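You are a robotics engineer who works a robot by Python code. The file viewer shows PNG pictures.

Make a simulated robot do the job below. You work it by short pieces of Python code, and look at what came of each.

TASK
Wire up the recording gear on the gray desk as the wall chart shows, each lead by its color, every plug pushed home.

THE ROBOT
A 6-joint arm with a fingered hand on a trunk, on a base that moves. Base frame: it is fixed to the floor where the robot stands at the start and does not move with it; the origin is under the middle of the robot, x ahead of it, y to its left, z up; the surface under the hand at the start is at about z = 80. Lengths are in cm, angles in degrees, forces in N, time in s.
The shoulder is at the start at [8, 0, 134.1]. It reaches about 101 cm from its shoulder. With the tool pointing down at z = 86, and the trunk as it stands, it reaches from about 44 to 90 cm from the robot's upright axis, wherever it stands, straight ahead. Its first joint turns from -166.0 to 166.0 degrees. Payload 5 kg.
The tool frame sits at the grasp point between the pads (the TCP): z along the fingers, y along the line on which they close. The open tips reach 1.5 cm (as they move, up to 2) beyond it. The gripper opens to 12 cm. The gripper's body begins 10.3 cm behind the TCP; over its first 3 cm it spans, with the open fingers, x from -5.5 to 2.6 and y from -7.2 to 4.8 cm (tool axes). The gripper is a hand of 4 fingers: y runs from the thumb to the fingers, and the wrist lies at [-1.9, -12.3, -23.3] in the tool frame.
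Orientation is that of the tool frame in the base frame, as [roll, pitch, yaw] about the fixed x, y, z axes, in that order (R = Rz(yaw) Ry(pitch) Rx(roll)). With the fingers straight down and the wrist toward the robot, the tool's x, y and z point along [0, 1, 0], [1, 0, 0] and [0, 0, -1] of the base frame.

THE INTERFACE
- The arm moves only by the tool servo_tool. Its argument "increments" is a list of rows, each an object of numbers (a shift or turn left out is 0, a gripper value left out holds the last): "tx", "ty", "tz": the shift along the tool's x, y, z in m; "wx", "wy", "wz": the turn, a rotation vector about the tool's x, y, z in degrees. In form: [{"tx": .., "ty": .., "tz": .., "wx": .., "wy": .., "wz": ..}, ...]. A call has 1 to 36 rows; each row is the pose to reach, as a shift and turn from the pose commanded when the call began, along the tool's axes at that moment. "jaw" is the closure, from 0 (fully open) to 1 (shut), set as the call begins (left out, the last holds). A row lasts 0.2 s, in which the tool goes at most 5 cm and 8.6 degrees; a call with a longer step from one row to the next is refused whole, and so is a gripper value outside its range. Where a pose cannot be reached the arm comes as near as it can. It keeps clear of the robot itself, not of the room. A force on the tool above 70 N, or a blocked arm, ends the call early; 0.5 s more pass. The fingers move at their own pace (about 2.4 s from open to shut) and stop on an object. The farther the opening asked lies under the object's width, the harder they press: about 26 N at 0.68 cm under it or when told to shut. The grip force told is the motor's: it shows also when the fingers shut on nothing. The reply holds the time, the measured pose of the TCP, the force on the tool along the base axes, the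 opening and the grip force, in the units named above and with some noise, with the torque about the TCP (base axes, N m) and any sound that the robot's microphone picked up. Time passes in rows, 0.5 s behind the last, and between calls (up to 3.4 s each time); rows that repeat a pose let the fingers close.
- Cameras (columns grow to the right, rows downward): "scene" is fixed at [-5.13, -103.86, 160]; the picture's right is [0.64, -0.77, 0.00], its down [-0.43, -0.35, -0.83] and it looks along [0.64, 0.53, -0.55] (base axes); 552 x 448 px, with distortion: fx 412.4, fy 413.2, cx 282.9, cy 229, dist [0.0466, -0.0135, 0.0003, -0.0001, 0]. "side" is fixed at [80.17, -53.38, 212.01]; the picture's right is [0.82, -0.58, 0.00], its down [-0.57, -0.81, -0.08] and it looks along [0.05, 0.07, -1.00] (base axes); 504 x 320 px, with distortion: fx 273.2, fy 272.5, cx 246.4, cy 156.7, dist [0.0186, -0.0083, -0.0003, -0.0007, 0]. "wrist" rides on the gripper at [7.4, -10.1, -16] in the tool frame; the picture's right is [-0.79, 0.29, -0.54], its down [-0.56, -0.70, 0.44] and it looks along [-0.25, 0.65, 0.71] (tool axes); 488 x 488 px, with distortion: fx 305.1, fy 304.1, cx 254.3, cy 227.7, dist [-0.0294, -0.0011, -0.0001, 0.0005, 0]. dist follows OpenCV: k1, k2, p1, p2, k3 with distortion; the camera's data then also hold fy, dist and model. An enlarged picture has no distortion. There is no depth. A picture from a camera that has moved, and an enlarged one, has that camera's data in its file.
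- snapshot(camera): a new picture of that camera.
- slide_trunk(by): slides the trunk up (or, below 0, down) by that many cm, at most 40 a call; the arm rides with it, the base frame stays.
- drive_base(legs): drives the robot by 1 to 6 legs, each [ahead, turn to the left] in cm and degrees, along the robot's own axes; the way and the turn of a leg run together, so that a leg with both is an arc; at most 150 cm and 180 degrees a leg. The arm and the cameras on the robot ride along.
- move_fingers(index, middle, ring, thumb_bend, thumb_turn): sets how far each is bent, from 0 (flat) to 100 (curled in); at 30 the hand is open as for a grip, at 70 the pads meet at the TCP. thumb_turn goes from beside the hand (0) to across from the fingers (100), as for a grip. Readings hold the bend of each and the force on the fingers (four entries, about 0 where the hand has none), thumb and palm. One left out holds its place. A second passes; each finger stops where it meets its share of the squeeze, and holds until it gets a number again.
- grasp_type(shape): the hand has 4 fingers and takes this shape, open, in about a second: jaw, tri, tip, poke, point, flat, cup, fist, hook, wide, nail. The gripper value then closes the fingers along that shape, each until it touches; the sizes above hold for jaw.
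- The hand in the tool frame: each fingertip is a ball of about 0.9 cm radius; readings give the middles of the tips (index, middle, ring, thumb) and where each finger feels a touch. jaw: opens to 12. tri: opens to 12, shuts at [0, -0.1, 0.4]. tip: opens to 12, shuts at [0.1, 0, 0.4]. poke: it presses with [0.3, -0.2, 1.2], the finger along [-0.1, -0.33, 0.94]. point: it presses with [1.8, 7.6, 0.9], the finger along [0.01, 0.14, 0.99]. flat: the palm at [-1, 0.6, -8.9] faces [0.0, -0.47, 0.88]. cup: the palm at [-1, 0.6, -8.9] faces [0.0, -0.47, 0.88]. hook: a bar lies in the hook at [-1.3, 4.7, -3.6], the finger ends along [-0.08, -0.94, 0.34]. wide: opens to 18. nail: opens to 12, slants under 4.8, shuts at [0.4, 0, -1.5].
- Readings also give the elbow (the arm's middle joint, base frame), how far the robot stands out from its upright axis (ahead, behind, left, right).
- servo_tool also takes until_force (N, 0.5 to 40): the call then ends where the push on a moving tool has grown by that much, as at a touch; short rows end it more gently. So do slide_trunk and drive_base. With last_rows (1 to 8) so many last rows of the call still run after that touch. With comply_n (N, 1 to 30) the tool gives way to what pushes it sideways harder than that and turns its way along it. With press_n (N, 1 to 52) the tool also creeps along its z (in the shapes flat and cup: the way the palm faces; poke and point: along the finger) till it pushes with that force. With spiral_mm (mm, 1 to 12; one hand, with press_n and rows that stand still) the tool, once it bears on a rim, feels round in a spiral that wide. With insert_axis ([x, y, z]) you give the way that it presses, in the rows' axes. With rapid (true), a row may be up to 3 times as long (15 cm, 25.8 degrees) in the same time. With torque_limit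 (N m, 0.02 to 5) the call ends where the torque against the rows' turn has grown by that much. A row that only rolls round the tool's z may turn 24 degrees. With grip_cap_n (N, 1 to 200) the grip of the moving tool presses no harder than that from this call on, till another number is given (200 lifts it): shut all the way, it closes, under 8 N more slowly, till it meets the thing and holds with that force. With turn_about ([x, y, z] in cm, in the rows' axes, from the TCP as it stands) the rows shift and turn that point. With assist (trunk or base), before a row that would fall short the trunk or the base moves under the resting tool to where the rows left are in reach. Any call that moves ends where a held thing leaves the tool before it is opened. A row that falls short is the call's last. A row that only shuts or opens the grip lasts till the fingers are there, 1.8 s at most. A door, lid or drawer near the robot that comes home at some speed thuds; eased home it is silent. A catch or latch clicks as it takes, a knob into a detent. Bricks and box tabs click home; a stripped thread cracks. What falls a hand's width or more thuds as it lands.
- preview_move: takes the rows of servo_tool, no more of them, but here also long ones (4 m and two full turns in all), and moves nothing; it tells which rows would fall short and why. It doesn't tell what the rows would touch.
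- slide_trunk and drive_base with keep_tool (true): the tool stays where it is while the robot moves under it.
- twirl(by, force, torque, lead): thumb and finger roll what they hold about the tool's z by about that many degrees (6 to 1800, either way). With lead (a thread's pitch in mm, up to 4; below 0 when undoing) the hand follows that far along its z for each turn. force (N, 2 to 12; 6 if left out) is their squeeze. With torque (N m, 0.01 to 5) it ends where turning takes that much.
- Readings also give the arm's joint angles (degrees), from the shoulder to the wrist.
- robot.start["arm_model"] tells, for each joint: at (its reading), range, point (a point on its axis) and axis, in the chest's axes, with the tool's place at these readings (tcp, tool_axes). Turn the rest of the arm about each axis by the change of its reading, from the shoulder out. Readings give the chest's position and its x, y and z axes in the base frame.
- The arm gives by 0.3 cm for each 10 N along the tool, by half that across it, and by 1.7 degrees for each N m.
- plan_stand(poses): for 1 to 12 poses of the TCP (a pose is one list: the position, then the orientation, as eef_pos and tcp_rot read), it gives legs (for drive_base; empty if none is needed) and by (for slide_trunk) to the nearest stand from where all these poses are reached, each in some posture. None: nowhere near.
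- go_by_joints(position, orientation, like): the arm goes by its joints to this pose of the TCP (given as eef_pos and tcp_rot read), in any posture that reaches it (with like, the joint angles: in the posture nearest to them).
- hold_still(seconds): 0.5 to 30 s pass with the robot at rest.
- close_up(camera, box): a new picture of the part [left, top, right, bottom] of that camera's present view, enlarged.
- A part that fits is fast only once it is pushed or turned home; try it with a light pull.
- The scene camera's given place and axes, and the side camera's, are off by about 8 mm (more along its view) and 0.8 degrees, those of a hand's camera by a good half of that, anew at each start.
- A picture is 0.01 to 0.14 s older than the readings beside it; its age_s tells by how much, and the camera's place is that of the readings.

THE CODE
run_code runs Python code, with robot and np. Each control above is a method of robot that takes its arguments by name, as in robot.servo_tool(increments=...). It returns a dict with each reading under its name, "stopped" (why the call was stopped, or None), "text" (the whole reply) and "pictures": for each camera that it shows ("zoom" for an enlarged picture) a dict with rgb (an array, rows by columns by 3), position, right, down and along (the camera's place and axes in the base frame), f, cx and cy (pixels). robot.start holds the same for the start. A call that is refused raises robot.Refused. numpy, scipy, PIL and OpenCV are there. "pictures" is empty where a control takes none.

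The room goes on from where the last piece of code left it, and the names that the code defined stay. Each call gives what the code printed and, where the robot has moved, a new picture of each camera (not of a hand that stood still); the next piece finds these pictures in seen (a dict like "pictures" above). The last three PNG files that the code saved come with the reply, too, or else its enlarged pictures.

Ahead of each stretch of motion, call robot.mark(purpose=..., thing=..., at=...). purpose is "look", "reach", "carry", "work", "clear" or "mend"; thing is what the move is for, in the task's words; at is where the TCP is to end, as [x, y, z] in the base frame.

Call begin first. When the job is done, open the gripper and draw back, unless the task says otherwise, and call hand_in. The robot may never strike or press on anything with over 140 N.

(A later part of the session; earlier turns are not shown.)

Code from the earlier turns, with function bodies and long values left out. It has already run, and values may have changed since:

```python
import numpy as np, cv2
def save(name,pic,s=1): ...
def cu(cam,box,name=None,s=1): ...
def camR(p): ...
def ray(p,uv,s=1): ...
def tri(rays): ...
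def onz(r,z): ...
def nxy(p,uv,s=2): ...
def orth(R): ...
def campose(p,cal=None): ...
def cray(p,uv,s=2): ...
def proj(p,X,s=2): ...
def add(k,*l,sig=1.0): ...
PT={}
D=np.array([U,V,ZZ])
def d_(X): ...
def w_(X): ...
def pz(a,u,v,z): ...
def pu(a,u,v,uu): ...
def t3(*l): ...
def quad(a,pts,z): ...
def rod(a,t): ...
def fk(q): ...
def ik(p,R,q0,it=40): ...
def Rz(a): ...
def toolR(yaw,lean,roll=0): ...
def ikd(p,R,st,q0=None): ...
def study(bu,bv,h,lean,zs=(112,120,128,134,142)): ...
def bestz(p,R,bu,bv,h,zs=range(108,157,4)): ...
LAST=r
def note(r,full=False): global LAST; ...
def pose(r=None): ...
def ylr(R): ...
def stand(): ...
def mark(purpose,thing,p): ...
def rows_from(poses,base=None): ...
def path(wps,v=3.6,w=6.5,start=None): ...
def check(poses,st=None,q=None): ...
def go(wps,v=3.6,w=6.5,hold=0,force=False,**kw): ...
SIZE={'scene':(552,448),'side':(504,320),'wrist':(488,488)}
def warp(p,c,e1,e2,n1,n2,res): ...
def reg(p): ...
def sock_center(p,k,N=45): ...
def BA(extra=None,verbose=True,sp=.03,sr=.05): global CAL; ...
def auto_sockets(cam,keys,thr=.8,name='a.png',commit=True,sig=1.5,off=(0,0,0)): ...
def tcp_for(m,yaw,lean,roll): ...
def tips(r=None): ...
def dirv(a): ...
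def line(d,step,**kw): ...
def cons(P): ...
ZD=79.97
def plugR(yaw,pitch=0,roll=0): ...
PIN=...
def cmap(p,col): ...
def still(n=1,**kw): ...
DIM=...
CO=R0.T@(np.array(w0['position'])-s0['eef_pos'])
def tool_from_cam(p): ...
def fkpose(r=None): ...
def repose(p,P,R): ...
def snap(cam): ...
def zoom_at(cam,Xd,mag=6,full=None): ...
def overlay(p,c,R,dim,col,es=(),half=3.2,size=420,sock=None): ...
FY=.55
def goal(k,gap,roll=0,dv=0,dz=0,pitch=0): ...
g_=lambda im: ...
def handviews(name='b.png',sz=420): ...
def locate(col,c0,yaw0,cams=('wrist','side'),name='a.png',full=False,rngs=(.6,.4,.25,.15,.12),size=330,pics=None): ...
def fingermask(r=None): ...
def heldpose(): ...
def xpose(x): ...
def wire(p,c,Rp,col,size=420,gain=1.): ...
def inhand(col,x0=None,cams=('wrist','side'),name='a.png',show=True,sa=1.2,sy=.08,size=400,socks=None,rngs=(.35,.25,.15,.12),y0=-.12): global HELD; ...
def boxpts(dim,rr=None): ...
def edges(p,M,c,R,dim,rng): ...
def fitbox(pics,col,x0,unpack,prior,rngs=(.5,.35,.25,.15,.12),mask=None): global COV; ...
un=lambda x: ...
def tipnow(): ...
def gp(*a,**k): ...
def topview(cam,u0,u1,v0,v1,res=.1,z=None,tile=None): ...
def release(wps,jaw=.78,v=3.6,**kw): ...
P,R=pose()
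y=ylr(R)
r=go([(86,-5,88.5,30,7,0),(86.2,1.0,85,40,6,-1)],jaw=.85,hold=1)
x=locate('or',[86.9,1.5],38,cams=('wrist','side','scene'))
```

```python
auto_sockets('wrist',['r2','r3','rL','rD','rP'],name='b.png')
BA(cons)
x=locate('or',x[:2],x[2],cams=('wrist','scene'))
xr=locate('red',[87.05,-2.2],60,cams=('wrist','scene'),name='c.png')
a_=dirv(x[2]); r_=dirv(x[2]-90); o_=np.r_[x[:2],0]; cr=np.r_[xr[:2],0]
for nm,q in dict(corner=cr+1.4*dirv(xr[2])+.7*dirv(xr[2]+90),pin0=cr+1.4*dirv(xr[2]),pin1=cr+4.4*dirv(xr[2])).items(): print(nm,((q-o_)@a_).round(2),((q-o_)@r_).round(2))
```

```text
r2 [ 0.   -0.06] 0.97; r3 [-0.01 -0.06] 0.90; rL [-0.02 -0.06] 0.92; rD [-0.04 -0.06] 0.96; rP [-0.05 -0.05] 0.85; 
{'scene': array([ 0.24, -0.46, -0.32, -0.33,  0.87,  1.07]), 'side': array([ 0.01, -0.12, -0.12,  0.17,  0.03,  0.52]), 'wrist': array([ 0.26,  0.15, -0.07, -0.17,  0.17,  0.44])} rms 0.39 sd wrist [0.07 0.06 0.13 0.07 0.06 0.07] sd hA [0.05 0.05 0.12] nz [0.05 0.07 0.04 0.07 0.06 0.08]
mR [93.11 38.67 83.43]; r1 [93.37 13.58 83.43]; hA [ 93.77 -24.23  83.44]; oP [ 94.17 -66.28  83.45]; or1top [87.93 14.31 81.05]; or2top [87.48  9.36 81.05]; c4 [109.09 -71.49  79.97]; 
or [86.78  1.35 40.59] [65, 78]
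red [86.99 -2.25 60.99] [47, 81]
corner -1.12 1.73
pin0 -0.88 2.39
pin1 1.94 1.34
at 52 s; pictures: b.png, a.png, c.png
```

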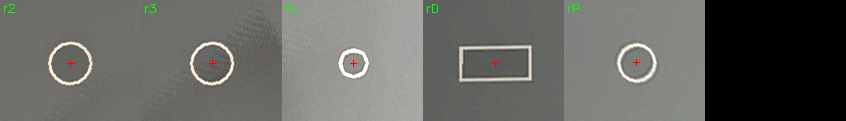

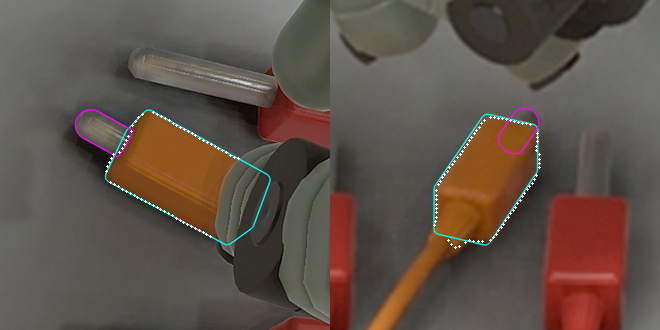

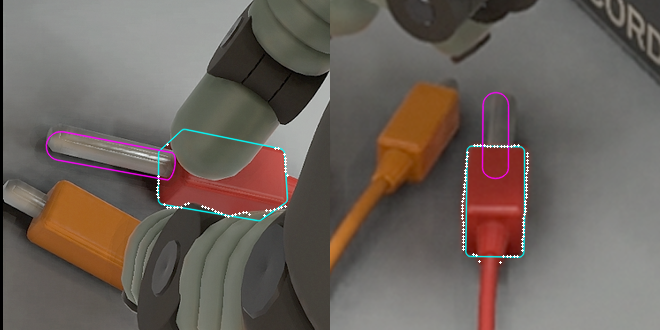

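```python
IDX=np.array([.2,1.65,.45]); yw=x[2]-3.5; Rg=toolR(yw,6,-1)
def ip(al,rt,h): return (o_+al*a_+rt*r_+[0,0,ZD+h]-Rg@IDX,Rg)
mark('reach','orange lead, second plug',ip(-.3,1.6,1)[0])
P,R=pose()
ps=path([tuple(ip(-.3,1.3,2.3)[0])+(yw,6,-1)],v=1.2)+[ip(-.3,1.3,1.9),ip(-.3,1.35,1.7),ip(-.3,1.6,1.6),ip(-.3,1.9,1.5),ip(-.3,2.05,1.42),ip(-.3,1.9,1.3),ip(-.3,1.65,1.15),ip(-.3,1.6,1.0),ip(-.3,1.6,.85),ip(-.3,1.6,.7)]
r=note(robot.servo_tool(increments=rows_from(ps),until_force=3)); print(r['fingertips'],tips())
handviews()
```

```text
t55.4 p[86.51  1.04 81.45] ylr[37.1  5.9 -1.3] F[-0.8 -1.   0.8] T[0.01 0.   0.  ] w2.00 g0.0 ff[0.0, 0.0, 0.2] STOP:stopped in row 12: the force on the tool changed by as much as was asked; the commanded pose now lies on the row's line, as far along as the tool got
    joints allow a turn about the tool's z of: [80.0, -180.0]
    stopped in row 12: the force on the tool changed by as much as was asked; the commanded pose now lies on the row's line, as far along as the tool got
[[0.02, 1.77, 0.51], [-1.2, -0.39, -5.64], [-3.26, -0.87, -6.58], [0.02, -1.95, 0.26]] (array([87.64, -0.33, 80.98]), array([85.37,  2.62, 81.15]))
at 55 s; pictures: scene, wrist, side, b.png
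```

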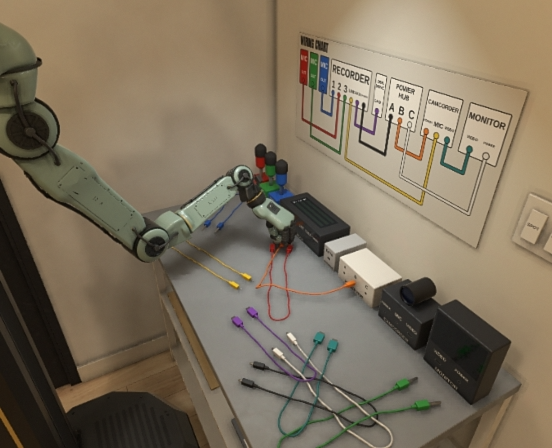

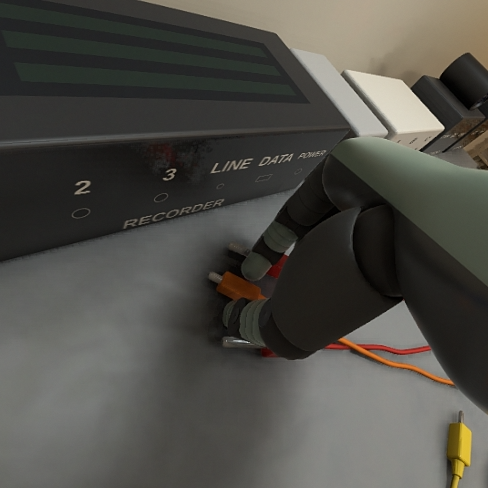

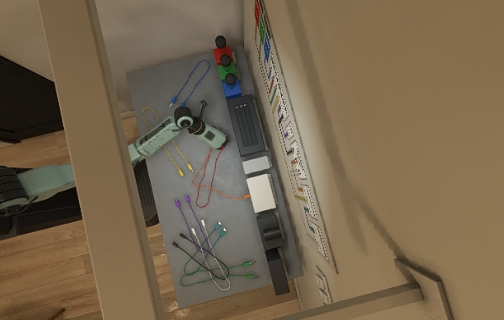

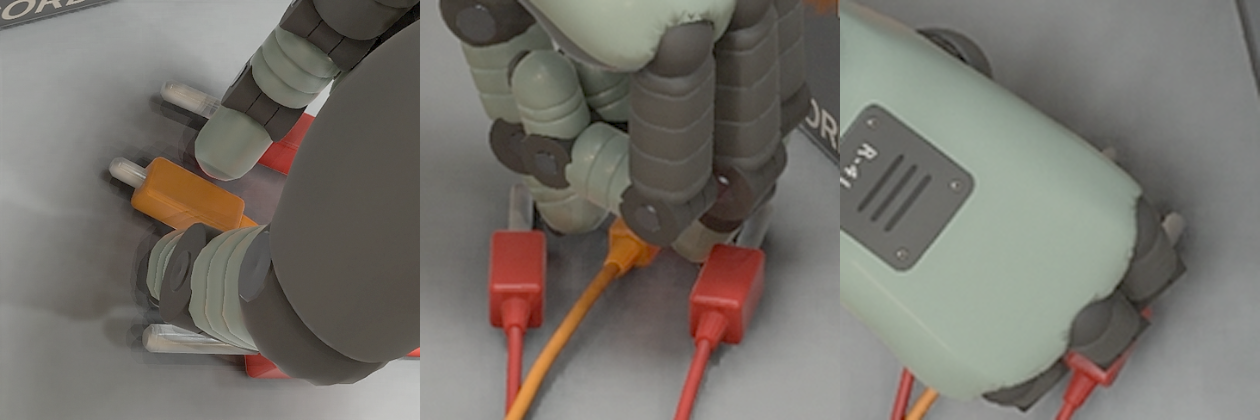

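```python
r=still(6,jaw=1,grip_cap_n=8,press_n=3.5); print(r['fingertips'],tips())
mark('carry','orange lead, second plug to camcorder POWER',pose()[0]+[0,0,2.6])
r=line([-.3,-.2,2.6],.8,hold=1,grip_cap_n=200); print(r['fingertips'])
HN=toolR(0,6,-1).T
x=inhand('or',[.35,-.1,-.5,0,0,0],cams=('wrist','scene'),y0=-.1)
```

```text
t58.0 p[86.49  0.99 81.51] ylr[37.1  6.  -1.3] F[0.3 0.2 3.1] T[0.03 0.01 0.03] w1.03 g8.2 ff[7.1, 0.0, 9.5] 
    mean force: [-0.6, 0.61, 3.68]
    touch: [[0.27, 0.65, 0.45], -, -, [0.03, -1.1, 0.7]]
    joints allow a turn about the tool's z of: [80.0, -180.0]
[[0.15, 1.1, 0.49], [-1.08, -0.25, -6.93], [-3.31, -0.5, -7.76], [-0.01, -1.48, 0.32]] (array([87.31,  0.23, 81.06]), array([85.62,  2.18, 81.16]))
t59.3 p[86.32  1.05 84.  ] ylr[37.1  5.9 -1.3] F[ 0.   0.2 -0.1] T[-0.01 -0.    0.05] w0.77 g26.1 ff[22.6, 0.0, 22.5] 
    touch: [[0.34, 0.57, 0.37], -, -, [0.03, -0.61, 0.37]]
    joints allow a turn about the tool's z of: [90.0, -200.0]
[[0.39, 1.09, 0.5], [-1.08, -0.25, -6.93], [-3.31, -0.5, -7.76], [-0.07, -1.29, 0.31]]
inhand [ 0.35 -0.1  -0.6  10.84  0.79 -1.04] line [11.2  2.3] n [32, 21] tip [88.36  3.13 83.04] ypr [47.9  0.6 -1.3]
at 59 s; pictures: scene, wrist, side, a.png
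```

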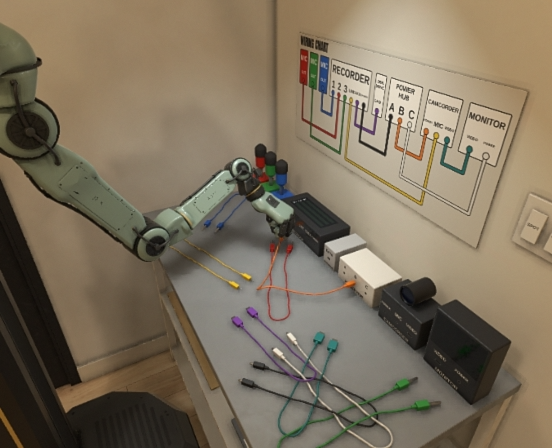

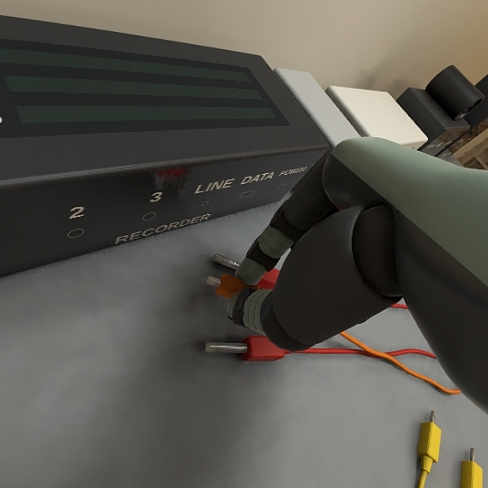

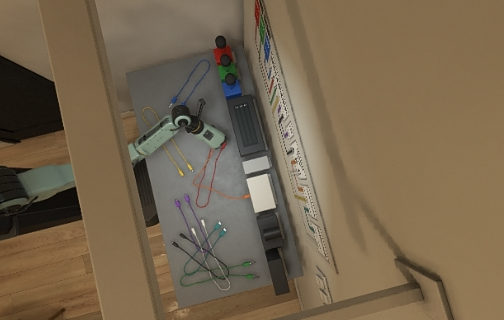

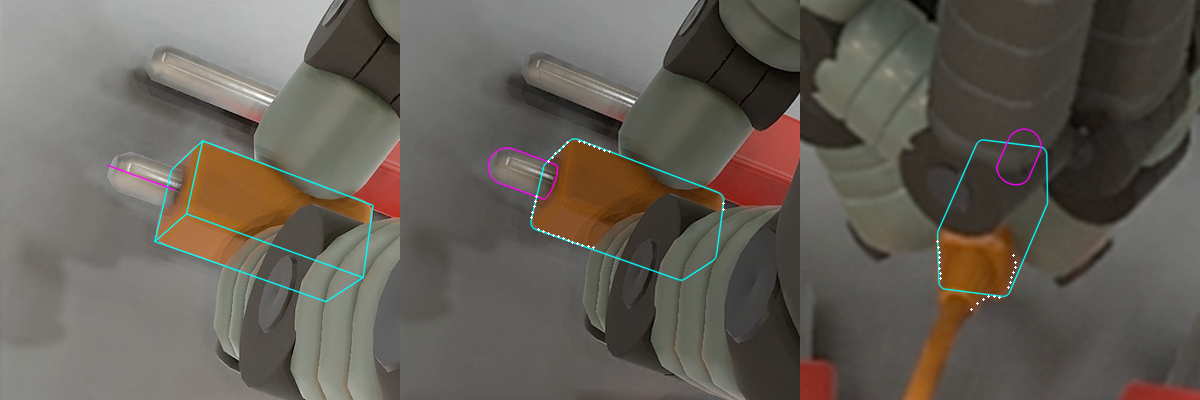

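```python
g=goal('cP',1.5,roll=0); print(np.round(g,2))
mark('carry','orange lead, second plug to camcorder POWER',g[:3])
r=go([(85.5,-6,86.5,25,6,-1),(85,-28,88.5,0,6,0),(86.5,-39,86.5,g[3],g[4],g[5]),g],hold=1,v=3.2); print(r['fingertips'])
if not r['stopped']: x=inhand('or',x,socks='cP',y0=-.1,cams=('wrist','side','scene'),size=320)
```

```text
[ 89.55 -42.08  84.43 -10.27   5.02  -0.13]
n 18 margin 13 [   0.   26.   90.  -37. -102.   72.] err 0.00 maxdq 9 elbow z 98 end [ 19.  46.  49. -36. -85.  84.]
t63.2 p[ 89.57 -42.11  84.19] ylr[-10.5   4.7   0.2] F[-0.7 -0.4  0.2] T[-0.04  0.    0.04] w0.77 g26.1 ff[23.9, 0.0, 23.9] 
    touch: [[0.35, 0.55, 0.41], -, -, [0.22, -0.6, 0.33]]
    joints allow a turn about the tool's z of: [10.0, -140.0]
[[0.39, 1.09, 0.5], [-1.08, -0.25, -6.93], [-3.31, -0.5, -7.76], [0.06, -1.26, 0.32]]
inhand [ 0.39 -0.14 -0.62  6.47 -0.05  0.68] line [8.4 2.5] n [34, 14, 11] tip [ 92.56 -42.42  83.12] ypr [-4.  -1.2  2. ] tip-sock [-1.39 -0.29 -0.31]
at 63 s; pictures: scene, wrist, side, a.png
```

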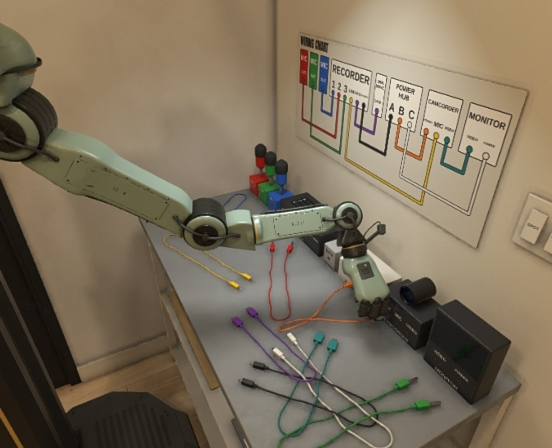

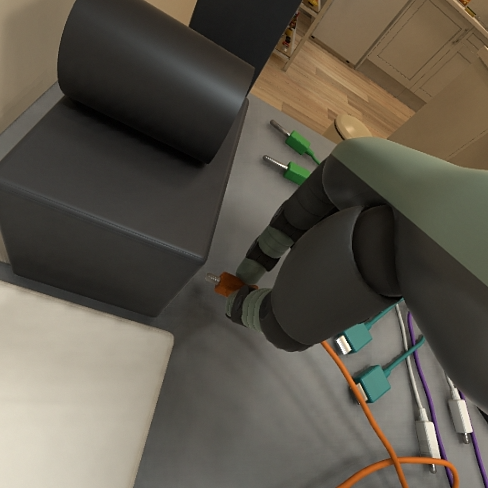

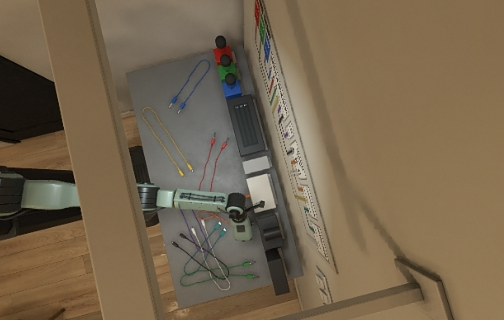

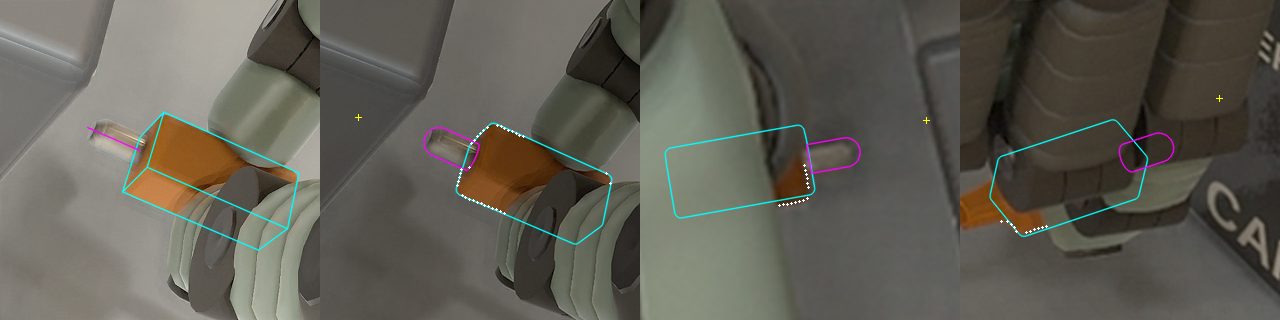

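```python
def approach(k,gap=.4,**kw):
    g=goal(k,gap,**kw); r=go([g],v=.8,w=3); print('tip-sock',(tipnow()-d_(PT[k])).round(2)); return r
def feed(k,depth=.5,f=4,step=.12,**kw):
    g0=-(tipnow()-d_(PT[k]))@dirv(FY); gs=[g0-.08,max(.12,g0-.2)]+list(np.arange(max(.12,g0-.2)-step,-depth-.01,-step))
    r=note(robot.servo_tool(increments=rows_from([gp(k,q,**kw) for q in gs]),until_force=f)); print('tip-sock',(tipnow()-d_(PT[k])).round(2)); return r
mark('work','orange lead, push the plug into camcorder POWER',goal('cP',-1.0)[:3])
approach('cP',roll=1,dv=.04,dz=.07)
r=feed('cP',roll=1,dv=.04,dz=.07)
x=inhand('or',x,socks='cP',y0=-.15,size=330)
```

```text
n 3 margin 31 [ 19.  46.  48. -36. -84.  83.] err 0.00 maxdq 2 elbow z 108 end [ 19.  45.  50. -36. -82.  81.]
t64.0 p[ 90.4  -42.17  84.56] ylr[-5.9  6.2 -1. ] F[ 0.3  0.8 -0.2] T[-0.02  0.   -0.04] w0.77 g25.9 ff[23.9, 0.1, 23.8] 
    touch: [[0.27, 0.59, 0.46], -, -, [0.19, -0.61, 0.31]]
    joints allow a turn about the tool's z of: [20.0, -140.0]
tip-sock [-0.52 -0.15  0.13]
t65.8 p[ 91.15 -41.9   84.53] ylr[-5.8  6.  -0.5] F[-3.   0.5  0. ] T[0.   0.04 0.01] w0.77 g26.1 ff[22.9, 0.0, 23.3] 
    touch: [[0.3, 0.51, 0.42], -, -, [0.32, -0.65, 0.23]]
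    joints allow a turn about the tool's z of: [10.0, -130.0]
tip-sock [0.22 0.14 0.09]
inhand [ 0.32 -0.22 -0.75  4.57  1.47  1.92] line [4.6 4.2] n [22, 24] tip [ 94.17 -42.13  83.5 ] ypr [-1.3  1.5  2.4] tip-sock [0.22 0.   0.06]
at 66 s; pictures: scene, wrist, side, a.png
```

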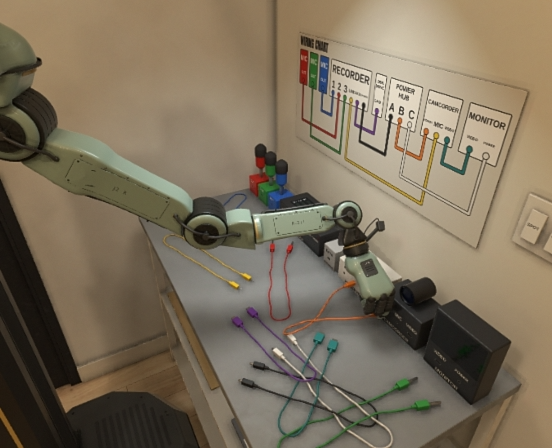

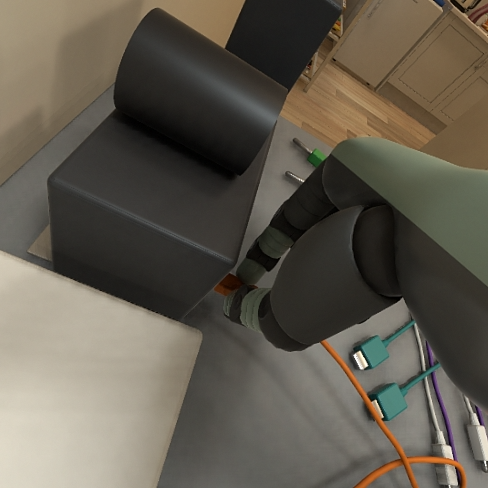

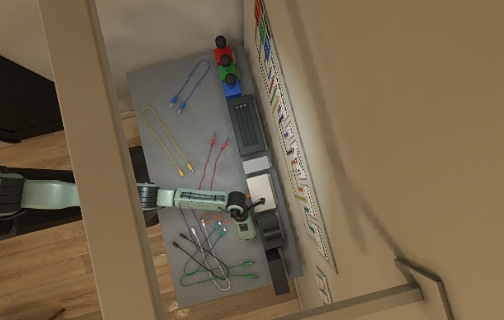

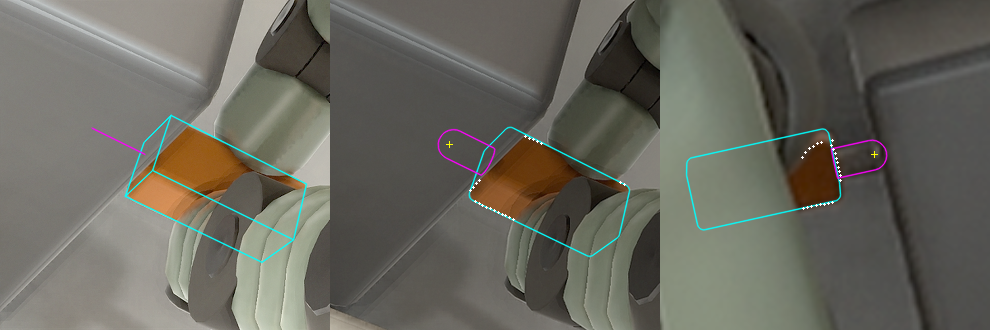

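```python
def push(k,extra=.55,f=13,step=.12):
    d=PIN[HELD['col']][0]-(tipnow()-d_(PT[k]))@dirv(FY)
    r=line(dirv(FY)*(d+extra),step,until_force=f); print('tip-sock',(tipnow()-d_(PT[k])).round(2)); return r
r=push('cP')
x=inhand('or',x,socks='cP',y0=-.2,size=330)
```

```text
t68.4 p[ 92.01 -42.13  84.38] ylr[-6.1  5.6 -0.5] F[-11.7  -0.7   0.1] T[-0.    0.09  0.  ] w0.76 g26.0 ff[23.1, 0.0, 23.2] 
    touch: [[0.35, 0.61, 0.39], -, -, [0.05, -0.57, 0.32]]
    joints allow a turn about the tool's z of: [10.0, -130.0]
    heard: snap
tip-sock [ 1.08 -0.24 -0.11]
inhand [ 0.38 -0.07 -0.4   6.73  2.19  2.97] line [6.6 3.5] n [4, 9] tip [ 94.97 -42.14  83.64] ypr [0.6 1.9 3.5] tip-sock [ 1.02 -0.    0.21]
at 68 s; pictures: scene, wrist, side, a.png
```

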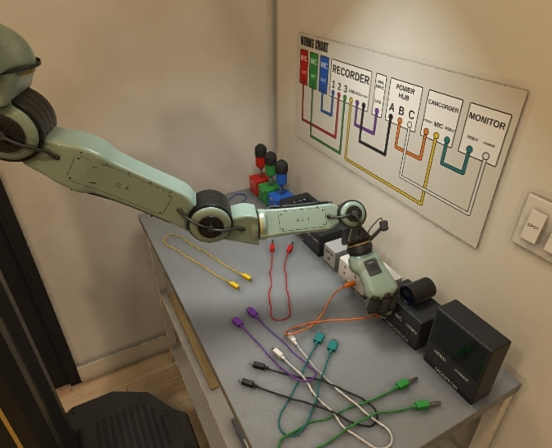

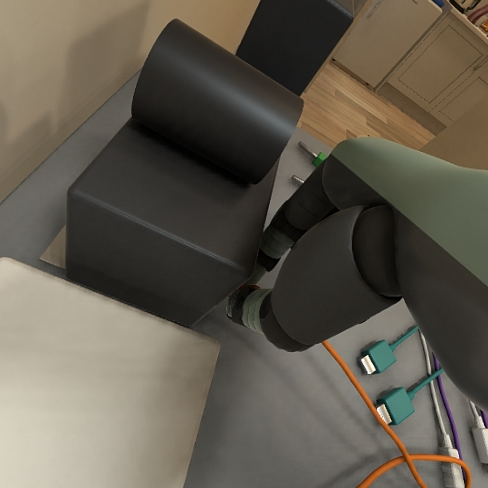

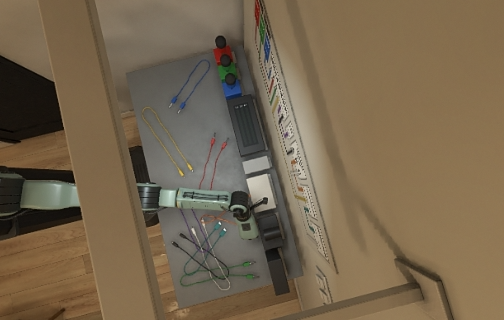

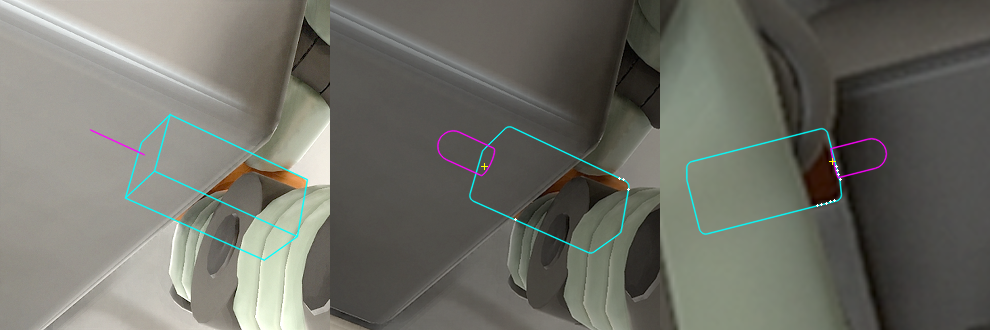

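```python
st=stand(); print(np.round(st,1))
def marg(p,yaw,lean,roll,zc,q0=None):
    b=ikd(p,toolR(yaw,lean,roll),st[:3]+(zc,))
    if b is None: return '--'
    q=b[0]; return '%d(%d,%d,%d)'%(min(b[1],99),q[2],q[4],q[5])
for nm,p in (('bl1',[69.1,24.3]),('bl2',[72.5,20.7])):
  for lean in (5,12):
    for h in (81.5,86,91):
        print(nm,lean,h,[marg(p+[h],213,lean,0,zc) for zc in (134,138,142,146)])
for k,roll in (('mB',25),('r1',25),('r2',20),('mR',38),('mG',28)):
    for lean in (6,12,20):
        print(k,lean,[marg(d_(PT[k])+[-1.8,0,1],-6,lean,roll,zc) for zc in (116,122,128,134,138,142)])
save('a.png',topview('side',48,96,-72,44,.1))
```

```text
[ 16.9  -8.6   0.4 134.1]
bl1 5 81.5 ['7(67,-107,-87)', '12(61,-102,-91)', '18(52,-96,-95)', '25(41,-89,-101)']
bl1 5 86 ['2(73,-112,-82)', '6(68,-108,-86)', '11(61,-103,-90)', '17(53,-97,-95)']
bl1 5 91 ['-3(78,-118,-77)', '0(74,-114,-81)', '5(69,-109,-85)', '10(63,-104,-89)']
bl1 12 81.5 ['5(57,-109,-85)', '11(49,-103,-90)', '19(38,-95,-95)', '--']
bl1 12 86 ['0(64,-114,-80)', '5(58,-109,-85)', '11(50,-103,-89)', '17(40,-97,-94)']
bl1 12 91 ['-5(70,-120,-75)', '0(65,-115,-79)', '4(60,-110,-84)', '9(52,-105,-88)']
bl2 5 81.5 ['6(61,-108,-92)', '12(54,-102,-96)', '18(45,-96,-101)', '27(30,-87,-107)']
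bl2 5 86 ['1(68,-113,-87)', '6(62,-108,-91)', '11(55,-103,-96)', '17(46,-97,-100)']
bl2 5 91 ['-4(73,-119,-82)', '0(69,-114,-86)', '4(64,-110,-90)', '10(57,-104,-95)']
bl2 12 81.5 ['5(50,-109,-91)', '12(41,-102,-96)', '22(25,-92,-102)', '--']
bl2 12 86 ['0(58,-115,-86)', '5(51,-109,-90)', '11(42,-103,-95)', '20(28,-94,-101)']
bl2 12 91 ['-5(64,-120,-81)', '-1(59,-116,-85)', '3(53,-111,-89)', '9(45,-105,-94)']
mB 6 ['-1(52,-116,120)', '5(49,-109,122)', '13(42,-101,123)', '24(30,-90,126)', '--', '--']
mB 12 ['0(59,-115,122)', '5(56,-109,124)', '13(51,-101,127)', '22(42,-92,129)', '30(32,-84,132)', '--']
mB 20 ['1(67,-113,126)', '7(64,-107,129)', '14(58,-100,132)', '23(50,-91,135)', '29(43,-85,137)', '29(31,-76,141)']
r1 6 ['-6(65,-121,112)', '0(62,-114,114)', '7(57,-107,116)', '16(50,-98,118)', '22(42,-92,119)', '29(31,-83,121)']
r1 12 ['-4(71,-119,114)', '1(68,-113,117)', '8(64,-106,119)', '16(57,-98,121)', '23(51,-91,123)', '30(42,-84,125)']
r1 20 ['-2(78,-117,118)', '4(75,-110,121)', '11(71,-103,124)', '19(64,-95,127)', '25(58,-89,129)', '32(51,-82,131)']
r2 6 ['-7(66,-122,106)', '-1(64,-116,109)', '5(59,-109,112)', '13(51,-101,115)', '20(44,-94,117)', '28(34,-86,119)']
r2 12 ['-6(73,-121,109)', '0(70,-115,112)', '7(65,-107,115)', '15(59,-99,118)', '21(52,-93,120)', '28(44,-86,123)']
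r2 20 ['-3(80,-118,112)', '3(77,-111,116)', '10(72,-104,119)', '17(66,-97,123)', '23(60,-91,125)', '29(53,-85,128)']
mR 6 ['--', '--', '--', '--', '--', '--']
mR 12 ['20(31,-94,138)', '20(22,-85,139)', '--', '--', '--', '--']
mR 20 ['18(42,-96,144)', '25(37,-89,145)', '23(25,-78,148)', '--', '--', '--']
mG 6 ['9(33,-105,128)', '17(27,-97,130)', '--', '--', '--', '--']
mG 12 ['7(44,-107,131)', '14(39,-100,133)', '23(30,-91,135)', '--', '--', '--']
mG 20 ['7(53,-107,135)', '14(49,-100,138)', '22(42,-92,140)', '27(29,-81,144)', '--', '--']
at 68 s; pictures: a.png
```

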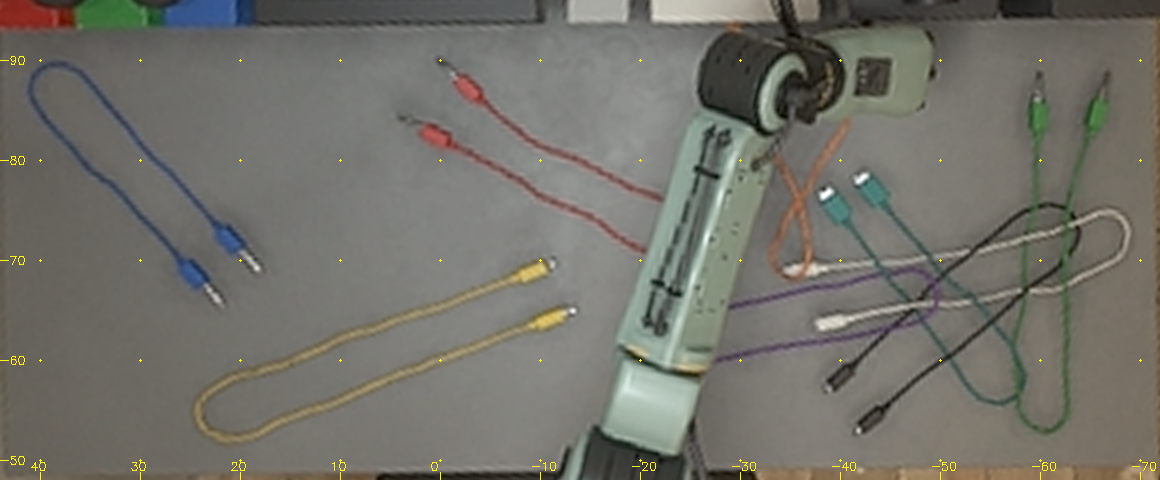

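```python
def unplug_hand(thing,back=.75,jaw=.8,up=(-1.2,0,3.2)):
    mark('work',thing+', light pull',pose()[0])
    r=line(-dirv(FY)*back,.25,hold=1)
    P,R=pose(); y=ylr(R); mark('clear',thing,P+up)
    return release([tuple(P+up)+tuple(y)],jaw=jaw,v=1.6)
unplug_hand('orange lead, second plug',jaw=.78)
mark('reach','blue lead, first plug',pose()[0]+[0,0,5])
r=note(robot.slide_trunk(by=5)); print(np.round(stand(),1))
xb2=locate('bl',[72.5,20.7],-141,cams=('side','scene'),size=260)
xb1=locate('bl',[69.1,24.3],-141,cams=('side','scene'),name='b.png',size=260)
```

```text
t69.2 p[ 91.88 -41.98  84.43] ylr[-5.9  6.1 -0.5] F[-1.4 -0.9 -1.2] T[-0.01  0.05 -0.02] w0.76 g26.5 ff[23.9, 0.0, 22.7] 
    touch: [[0.28, 0.56, 0.36], -, -, [0.26, -0.59, 0.37]]
    joints allow a turn about the tool's z of: [10.0, -130.0]
n 6 margin 29 [ 19.  45.  55. -35. -86.  78.] err 0.00 maxdq 3 elbow z 108 end [ 19.  45.  55. -35. -86.  78.]
t71.8 p[ 90.52 -41.91  87.58] ylr[-5.9  6.2 -0.5] F[ 0.1 -0.3  0.2] T[ 0.03 -0.01 -0.02] w2.84 g0.1 ff[0.0, 0.1, 0.0] 
    joints allow a turn about the tool's z of: [20.0, -140.0]
t73.0 p[ 90.63 -41.95  92.57] ylr[-5.9  6.1 -0.5] F[0.1 0.3 0.3] T[-0.01  0.03 -0.02] w2.84 g0.1 ff[0.0, 0.0, 0.0] 
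[ 17.1  -8.7   0.4 139.2]
bl [  72.1    20.8  -136.08] [91, 1]
bl [  68.65   24.43 -136.29] [91, 0]
at 73 s; pictures: scene, wrist, side, a.png, b.png
```

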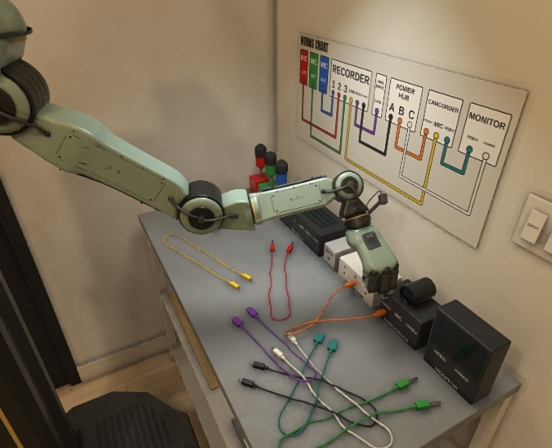

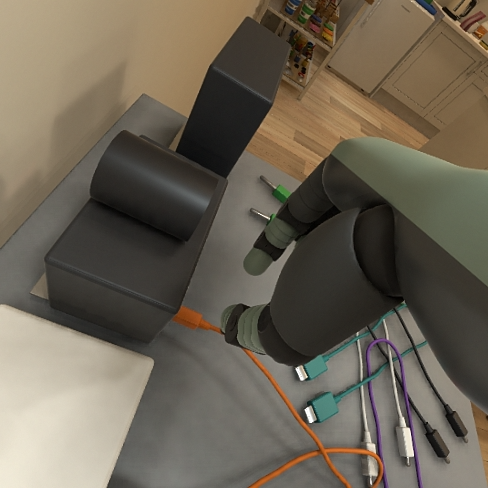

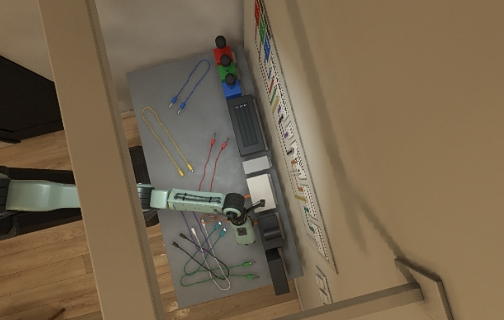

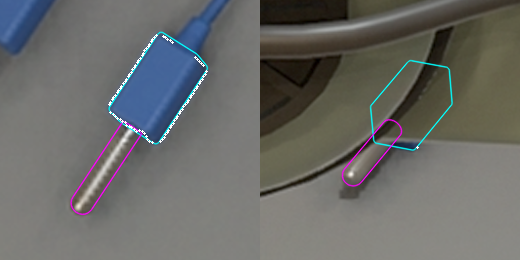

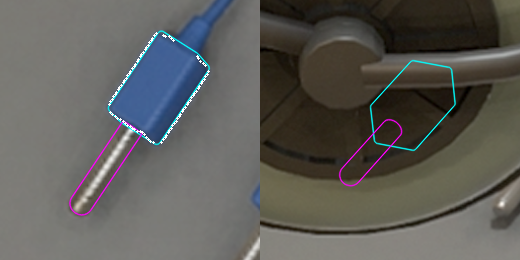

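```python
MIDT=np.array([.1,-.1,.42]); MIDN=np.array([.38,-.1,-1.58])
def pickpose(xp,lean,back=.3,skew=4,h=0,roll=-1,side=0,yaw=None):
    nail=LAST['shape']=='nail'; yw=(xp[2] if yaw is None else yaw)-skew
    hh=np.cos(np.radians(lean))+.62*np.sin(np.radians(lean))-.04
    m=np.array([xp[0],xp[1],ZD+hh+h])-back*dirv(xp[2])+side*dirv(xp[2]+90)
    return tuple(m-toolR(yw,lean,roll)@(MIDN if nail else MIDT))+(yw,lean,roll)
def touch_close(lean,roll=-1,cap=8):
    global HN
    r=line([0,0,-1.1],.22,until_force=2.5); a,b=tips(); print('tips',a.round(2),b.round(2))
    if min(a[2],b[2])>ZD+1.35: print('HIGH'); return False
    r=still(5,jaw=1,grip_cap_n=cap,press_n=3.5); HN=toolR(0,lean,roll).T
    return r['gripper_width']>.25
g=pickpose(xb2,12,h=.7,yaw=xb2[2]+360)
wps=[(81,-22,92,60,12,0),(73,10,87.5,175,12,0),(g[0],g[1]-.3,g[2]+2.2,g[3]-4,12,-1),g]
mark('reach','blue lead, first plug',np.array(g[:3])-[0,0,.7])
r=go(wps,jaw=.77,w=7.8,v=4.2)
ok=touch_close(12); print(ok)
```

```text
n 32 margin 7 [ -15.   33.   65.   39. -108.  -79.] err 0.00 maxdq 11 elbow z 100 end [ -22.   48.   30.   33. -101. -104.]
t79.8 p[72.03 21.15 82.13] ylr[-139.8   12.4   -1.1] F[1.1 0.2 0.7] T[0.   0.   0.04] w2.84 g0.1 ff[0.0, 0.0, 0.0] 
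    joints allow a turn about the tool's z of: [210.0, 0.0]
t81.2 p[72.25 21.2  81.62] ylr[-140.1   12.2   -1. ] F[-0.4 -0.4  1.6] T[-0.03  0.02  0.01] w2.67 g0.0 ff[0.0, 0.0, 1.9] STOP:stopped in row 4: the force on the tool changed by as much as was asked; the commanded pose now lies on the row's line, as far along as the tool got
    touch: [-, -, -, [-0.68, -2.56, 1.54]]
    joints allow a turn about the tool's z of: [210.0, 0.0]
    stopped in row 4: the force on the tool changed by as much as was asked; the commanded pose now lies on the row's line, as far along as the tool got
tips [70.58 22.82 81.26] [73.58 19.33 81.21]
t83.3 p[72.25 21.17 81.62] ylr[-140.1   12.1   -1. ] F[0.8 0.1 2.6] T[ 0.01 -0.04  0.01] w0.78 g8.5 ff[7.5, 0.0, 10.0] 
    mean force: [0.97, -0.53, 2.71]
    touch: [[0.19, 0.65, 0.54], -, -, [-0.1, -1.01, 0.78]]
    joints allow a turn about the tool's z of: [210.0, 0.0]
True
at 83 s; pictures: scene, wrist, side
```

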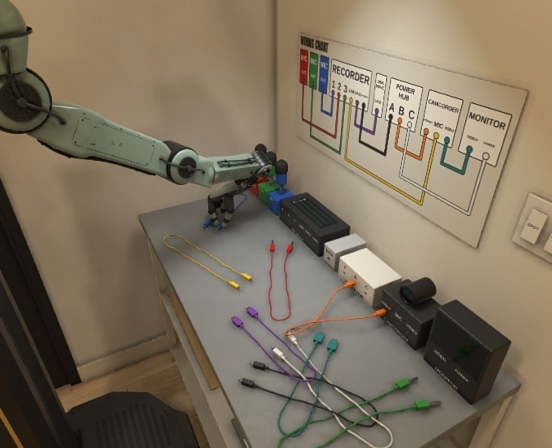

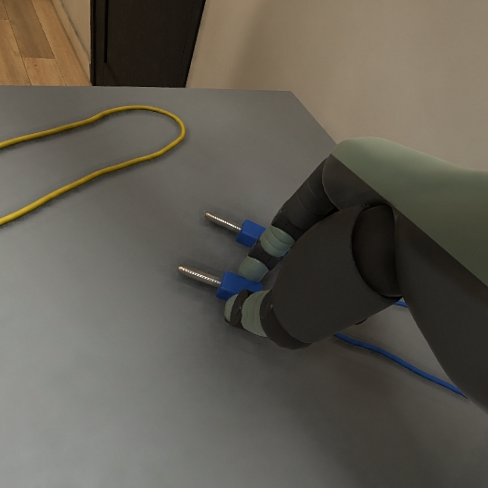

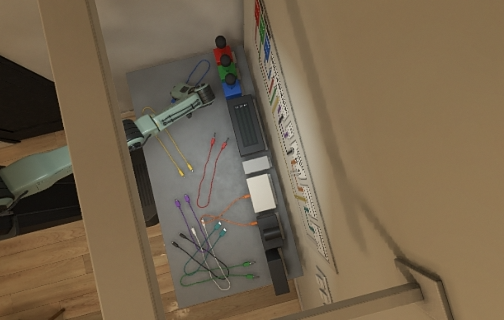

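```python
mark('carry','blue lead, first plug to recorder 1',pose()[0]+[0,0,2.6])
r=line([0,-.3,2.6],.8,grip_cap_n=200,hold=1); print(r['fingertips'])
DIM['bl']=DIM['red']=DIM['gr']=(2.75,1.37,1.37)
x=inhand('bl',[.3,-.1,-.55,0,0,0],cams=('wrist','scene'),y0=-.12)
```

```text
t84.8 p[72.24 20.94 84.09] ylr[-140.    12.3   -0.9] F[ 0.9 -0.5 -0.8] T[0.   0.04 0.  ] w0.82 g11.8 ff[11.4, 0.0, 11.3] 
    touch: [[0.16, 0.75, 0.47], -, -, [0.27, -0.68, 0.46]]
    joints allow a turn about the tool's z of: [200.0, -10.0]
[[0.2, 1.41, 0.52], [-1.14, -0.23, -7.04], [-3.32, -0.49, -7.86], [0.2, -1.48, 0.44]]
inhand [ 0.3  -0.1  -0.65 -1.85  2.16 -3.71] line [0.3 0.6] n [29, 43] tip [68.3  17.91 83.21] ypr [-141.8    2.5   -3.6]
at 85 s; pictures: scene, wrist, side, a.png
```

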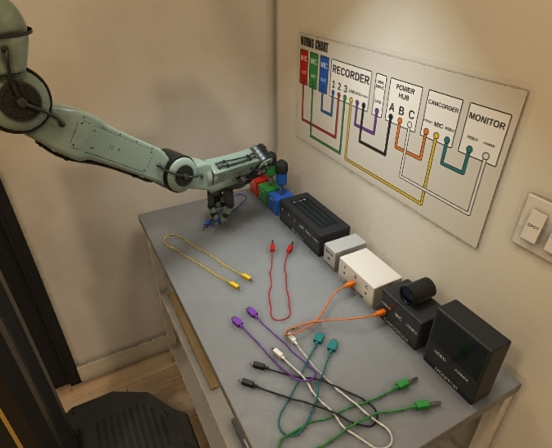

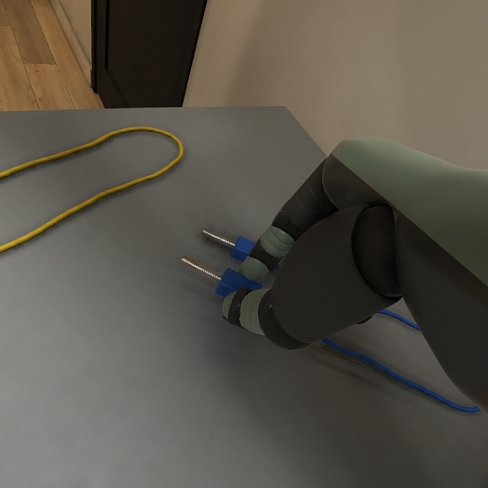

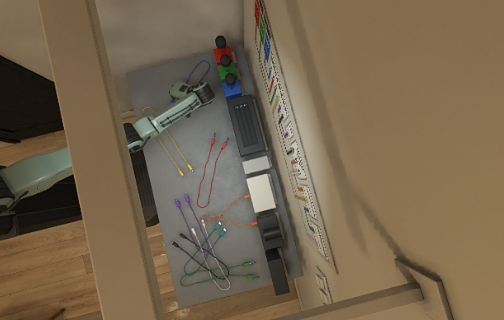

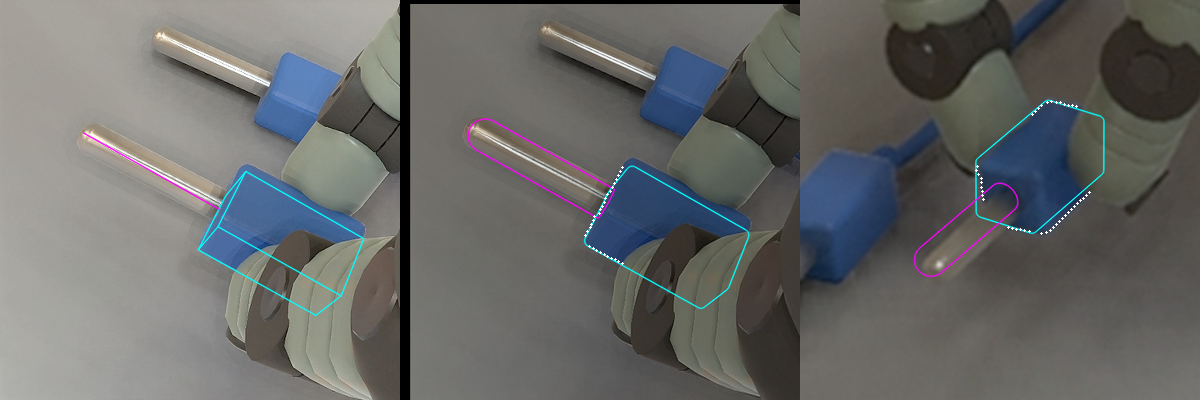

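```python
DIM['bl']=DIM['red']=DIM['gr']=(2.75,1.42,1.42)
x=inhand('bl',[.3,-.1,-.6,0,0,0],cams=('wrist','scene'),y0=-.12,show=False,rngs=(.5,.35,.25,.15,.12))
def camc(g):
    P,R=np.array(g[:3]),toolR(*g[3:]); return (P+R@CO).round(1),(P+R@[-1.9,-12.3,-23.3]).round(1)
g=goal('r1',2.0,roll=20); print(np.round(g,2),camc(g))
mark('carry','blue lead, first plug to recorder 1',g[:3])
wps=[(73,20.5,87,175,12,0),(77,18,90,90,12,4),(82,14.5,88,25,12,15),g]
r=go(wps,hold=1,v=2.5,w=7); print(r['fingertips'])
if not r['stopped']: x=inhand('bl',x,socks='r1',y0=-.12,cams=('wrist','side','scene'),size=320)
```

```text
inhand [ 0.31 -0.22 -0.64 -1.21  0.12  3.99] line [0.3 0.6] n [42, 43] tip [68.25 17.95 83.06] ypr [-141.2    0.4    4.1] 
[86.39 13.39 84.51  1.8  12.22 15.01] (array([ 90. ,  18.8, 103.9]), array([ 79.4,  19.3, 109.3]))
n 35 margin 9 [ -20.   42.   46.   36. -106.  -94.] err 0.00 maxdq 8 elbow z 101 end [-27.  36.  62. -25. -98. 117.]
t92.3 p[86.56 13.3  84.57] ylr[ 1.8 12.2 15.1] F[ 0.2 -0.   0. ] T[-0.01 -0.03  0.01] w0.77 g11.4 ff[11.0, 0.0, 11.0] 
    touch: [[0.26, 0.64, 0.54], -, -, [0.14, -0.87, 0.33]]
    joints allow a turn about the tool's z of: [50.0, -230.0]
[[0.21, 1.32, 0.52], [-1.13, -0.2, -7.13], [-3.33, -0.41, -7.92], [0.2, -1.48, 0.44]]
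inhand [ 0.3  -0.16 -0.58  0.66 -0.83  6.29] line [0.5 0.6] n [43, 56, 6] tip [91.52 13.71 83.55] ypr [ 2.6 -0.4 22.4] tip-sock [-1.85  0.13  0.12]
at 92 s; pictures: scene, wrist, side, a.png
```

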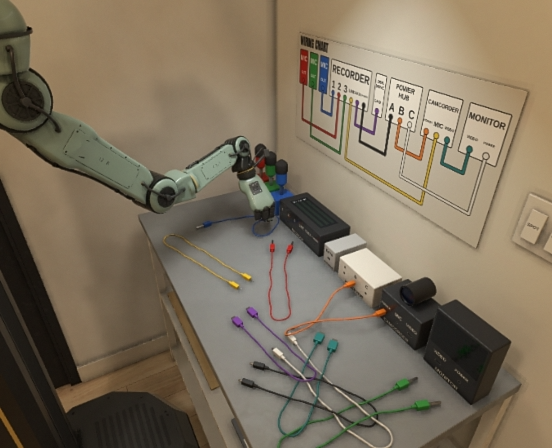

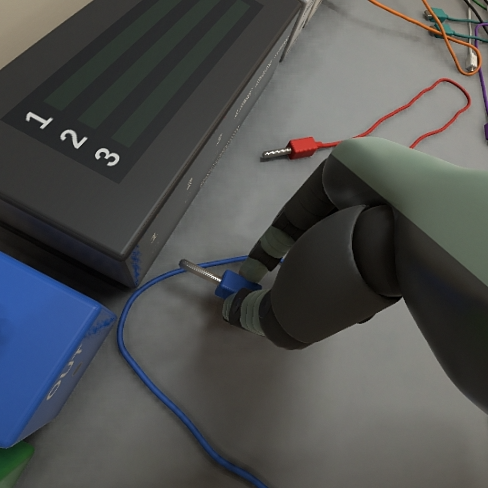

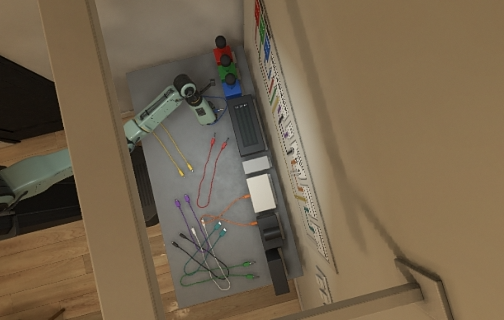

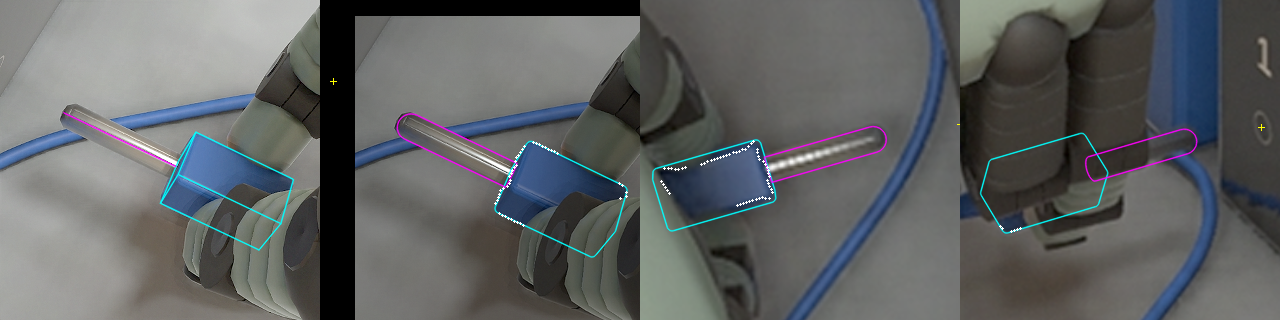

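```python
def insert(k,thing,roll=0,dv=0,dz=0,step=.2,f=13):
    L=PIN[HELD['col']][0]
    mark('work',thing,goal(k,-L,roll=roll)[:3])
    approach(k,roll=roll,dv=dv,dz=dz)
    r=feed(k,roll=roll,dv=dv,dz=dz,depth=.6)
    d=(tipnow()-d_(PT[k]))@dirv(FY)
    if d<.3: print('NOT IN'); return r
    return push(k,step=step,f=f)
r=insert('r1','blue lead, push the plug into recorder 1',roll=22,step=.25)
x=inhand('bl',x,socks='r1',y0=-.15,size=300)
```

```text
n 3 margin 18 [-27.  36.  61. -25. -97. 118.] err 0.01 maxdq 3 elbow z 109 end [-26.  39.  57. -25. -96. 120.]
t93.2 p[87.87 13.24 84.33] ylr[ 0.2 12.7 14.7] F[-0.  -0.5  0.5] T[-0.02  0.02  0.02] w0.77 g12.0 ff[10.9, 0.0, 11.0] 
    touch: [[0.21, 0.72, 0.52], -, -, [0.18, -0.8, 0.39]]
    joints allow a turn about the tool's z of: [40.0, -220.0]
tip-sock [-0.52 -0.08 -0.08]
t95.4 p[88.91 13.49 84.29] ylr[-0.3 12.6 14.8] F[-0.   0.1 -0.4] T[ 0.01  0.03 -0.01] w0.79 g11.5 ff[11.5, 0.0, 11.2] 
    touch: [[0.19, 0.68, 0.5], -, -, [0.16, -0.81, 0.32]]
    joints allow a turn about the tool's z of: [30.0, -210.0]
tip-sock [ 0.53  0.13 -0.13]
t98.4 p[91.5  13.33 84.42] ylr[-0.4 12.6 14.8] F[-8.9 -1.1  1.5] T[-0.07 -0.02 -0.02] w0.82 g26.1 ff[26.0, 0.0, 25.3] 
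    touch: [[0.2, 0.78, 0.46], -, -, [-0.18, -0.68, 0.37]]
    joints allow a turn about the tool's z of: [10.0, -190.0]
tip-sock [ 3.12 -0.05  0.  ]
inhand [ 0.12 -0.28 -0.46  7.1   1.24  4.  ] line [8.4 0.4] n [10, 32] tip [96.08 13.85 83.84] ypr [ 5.9  3.7 19.6] tip-sock [2.71 0.27 0.41]
at 98 s; pictures: scene, wrist, side, a.png
```

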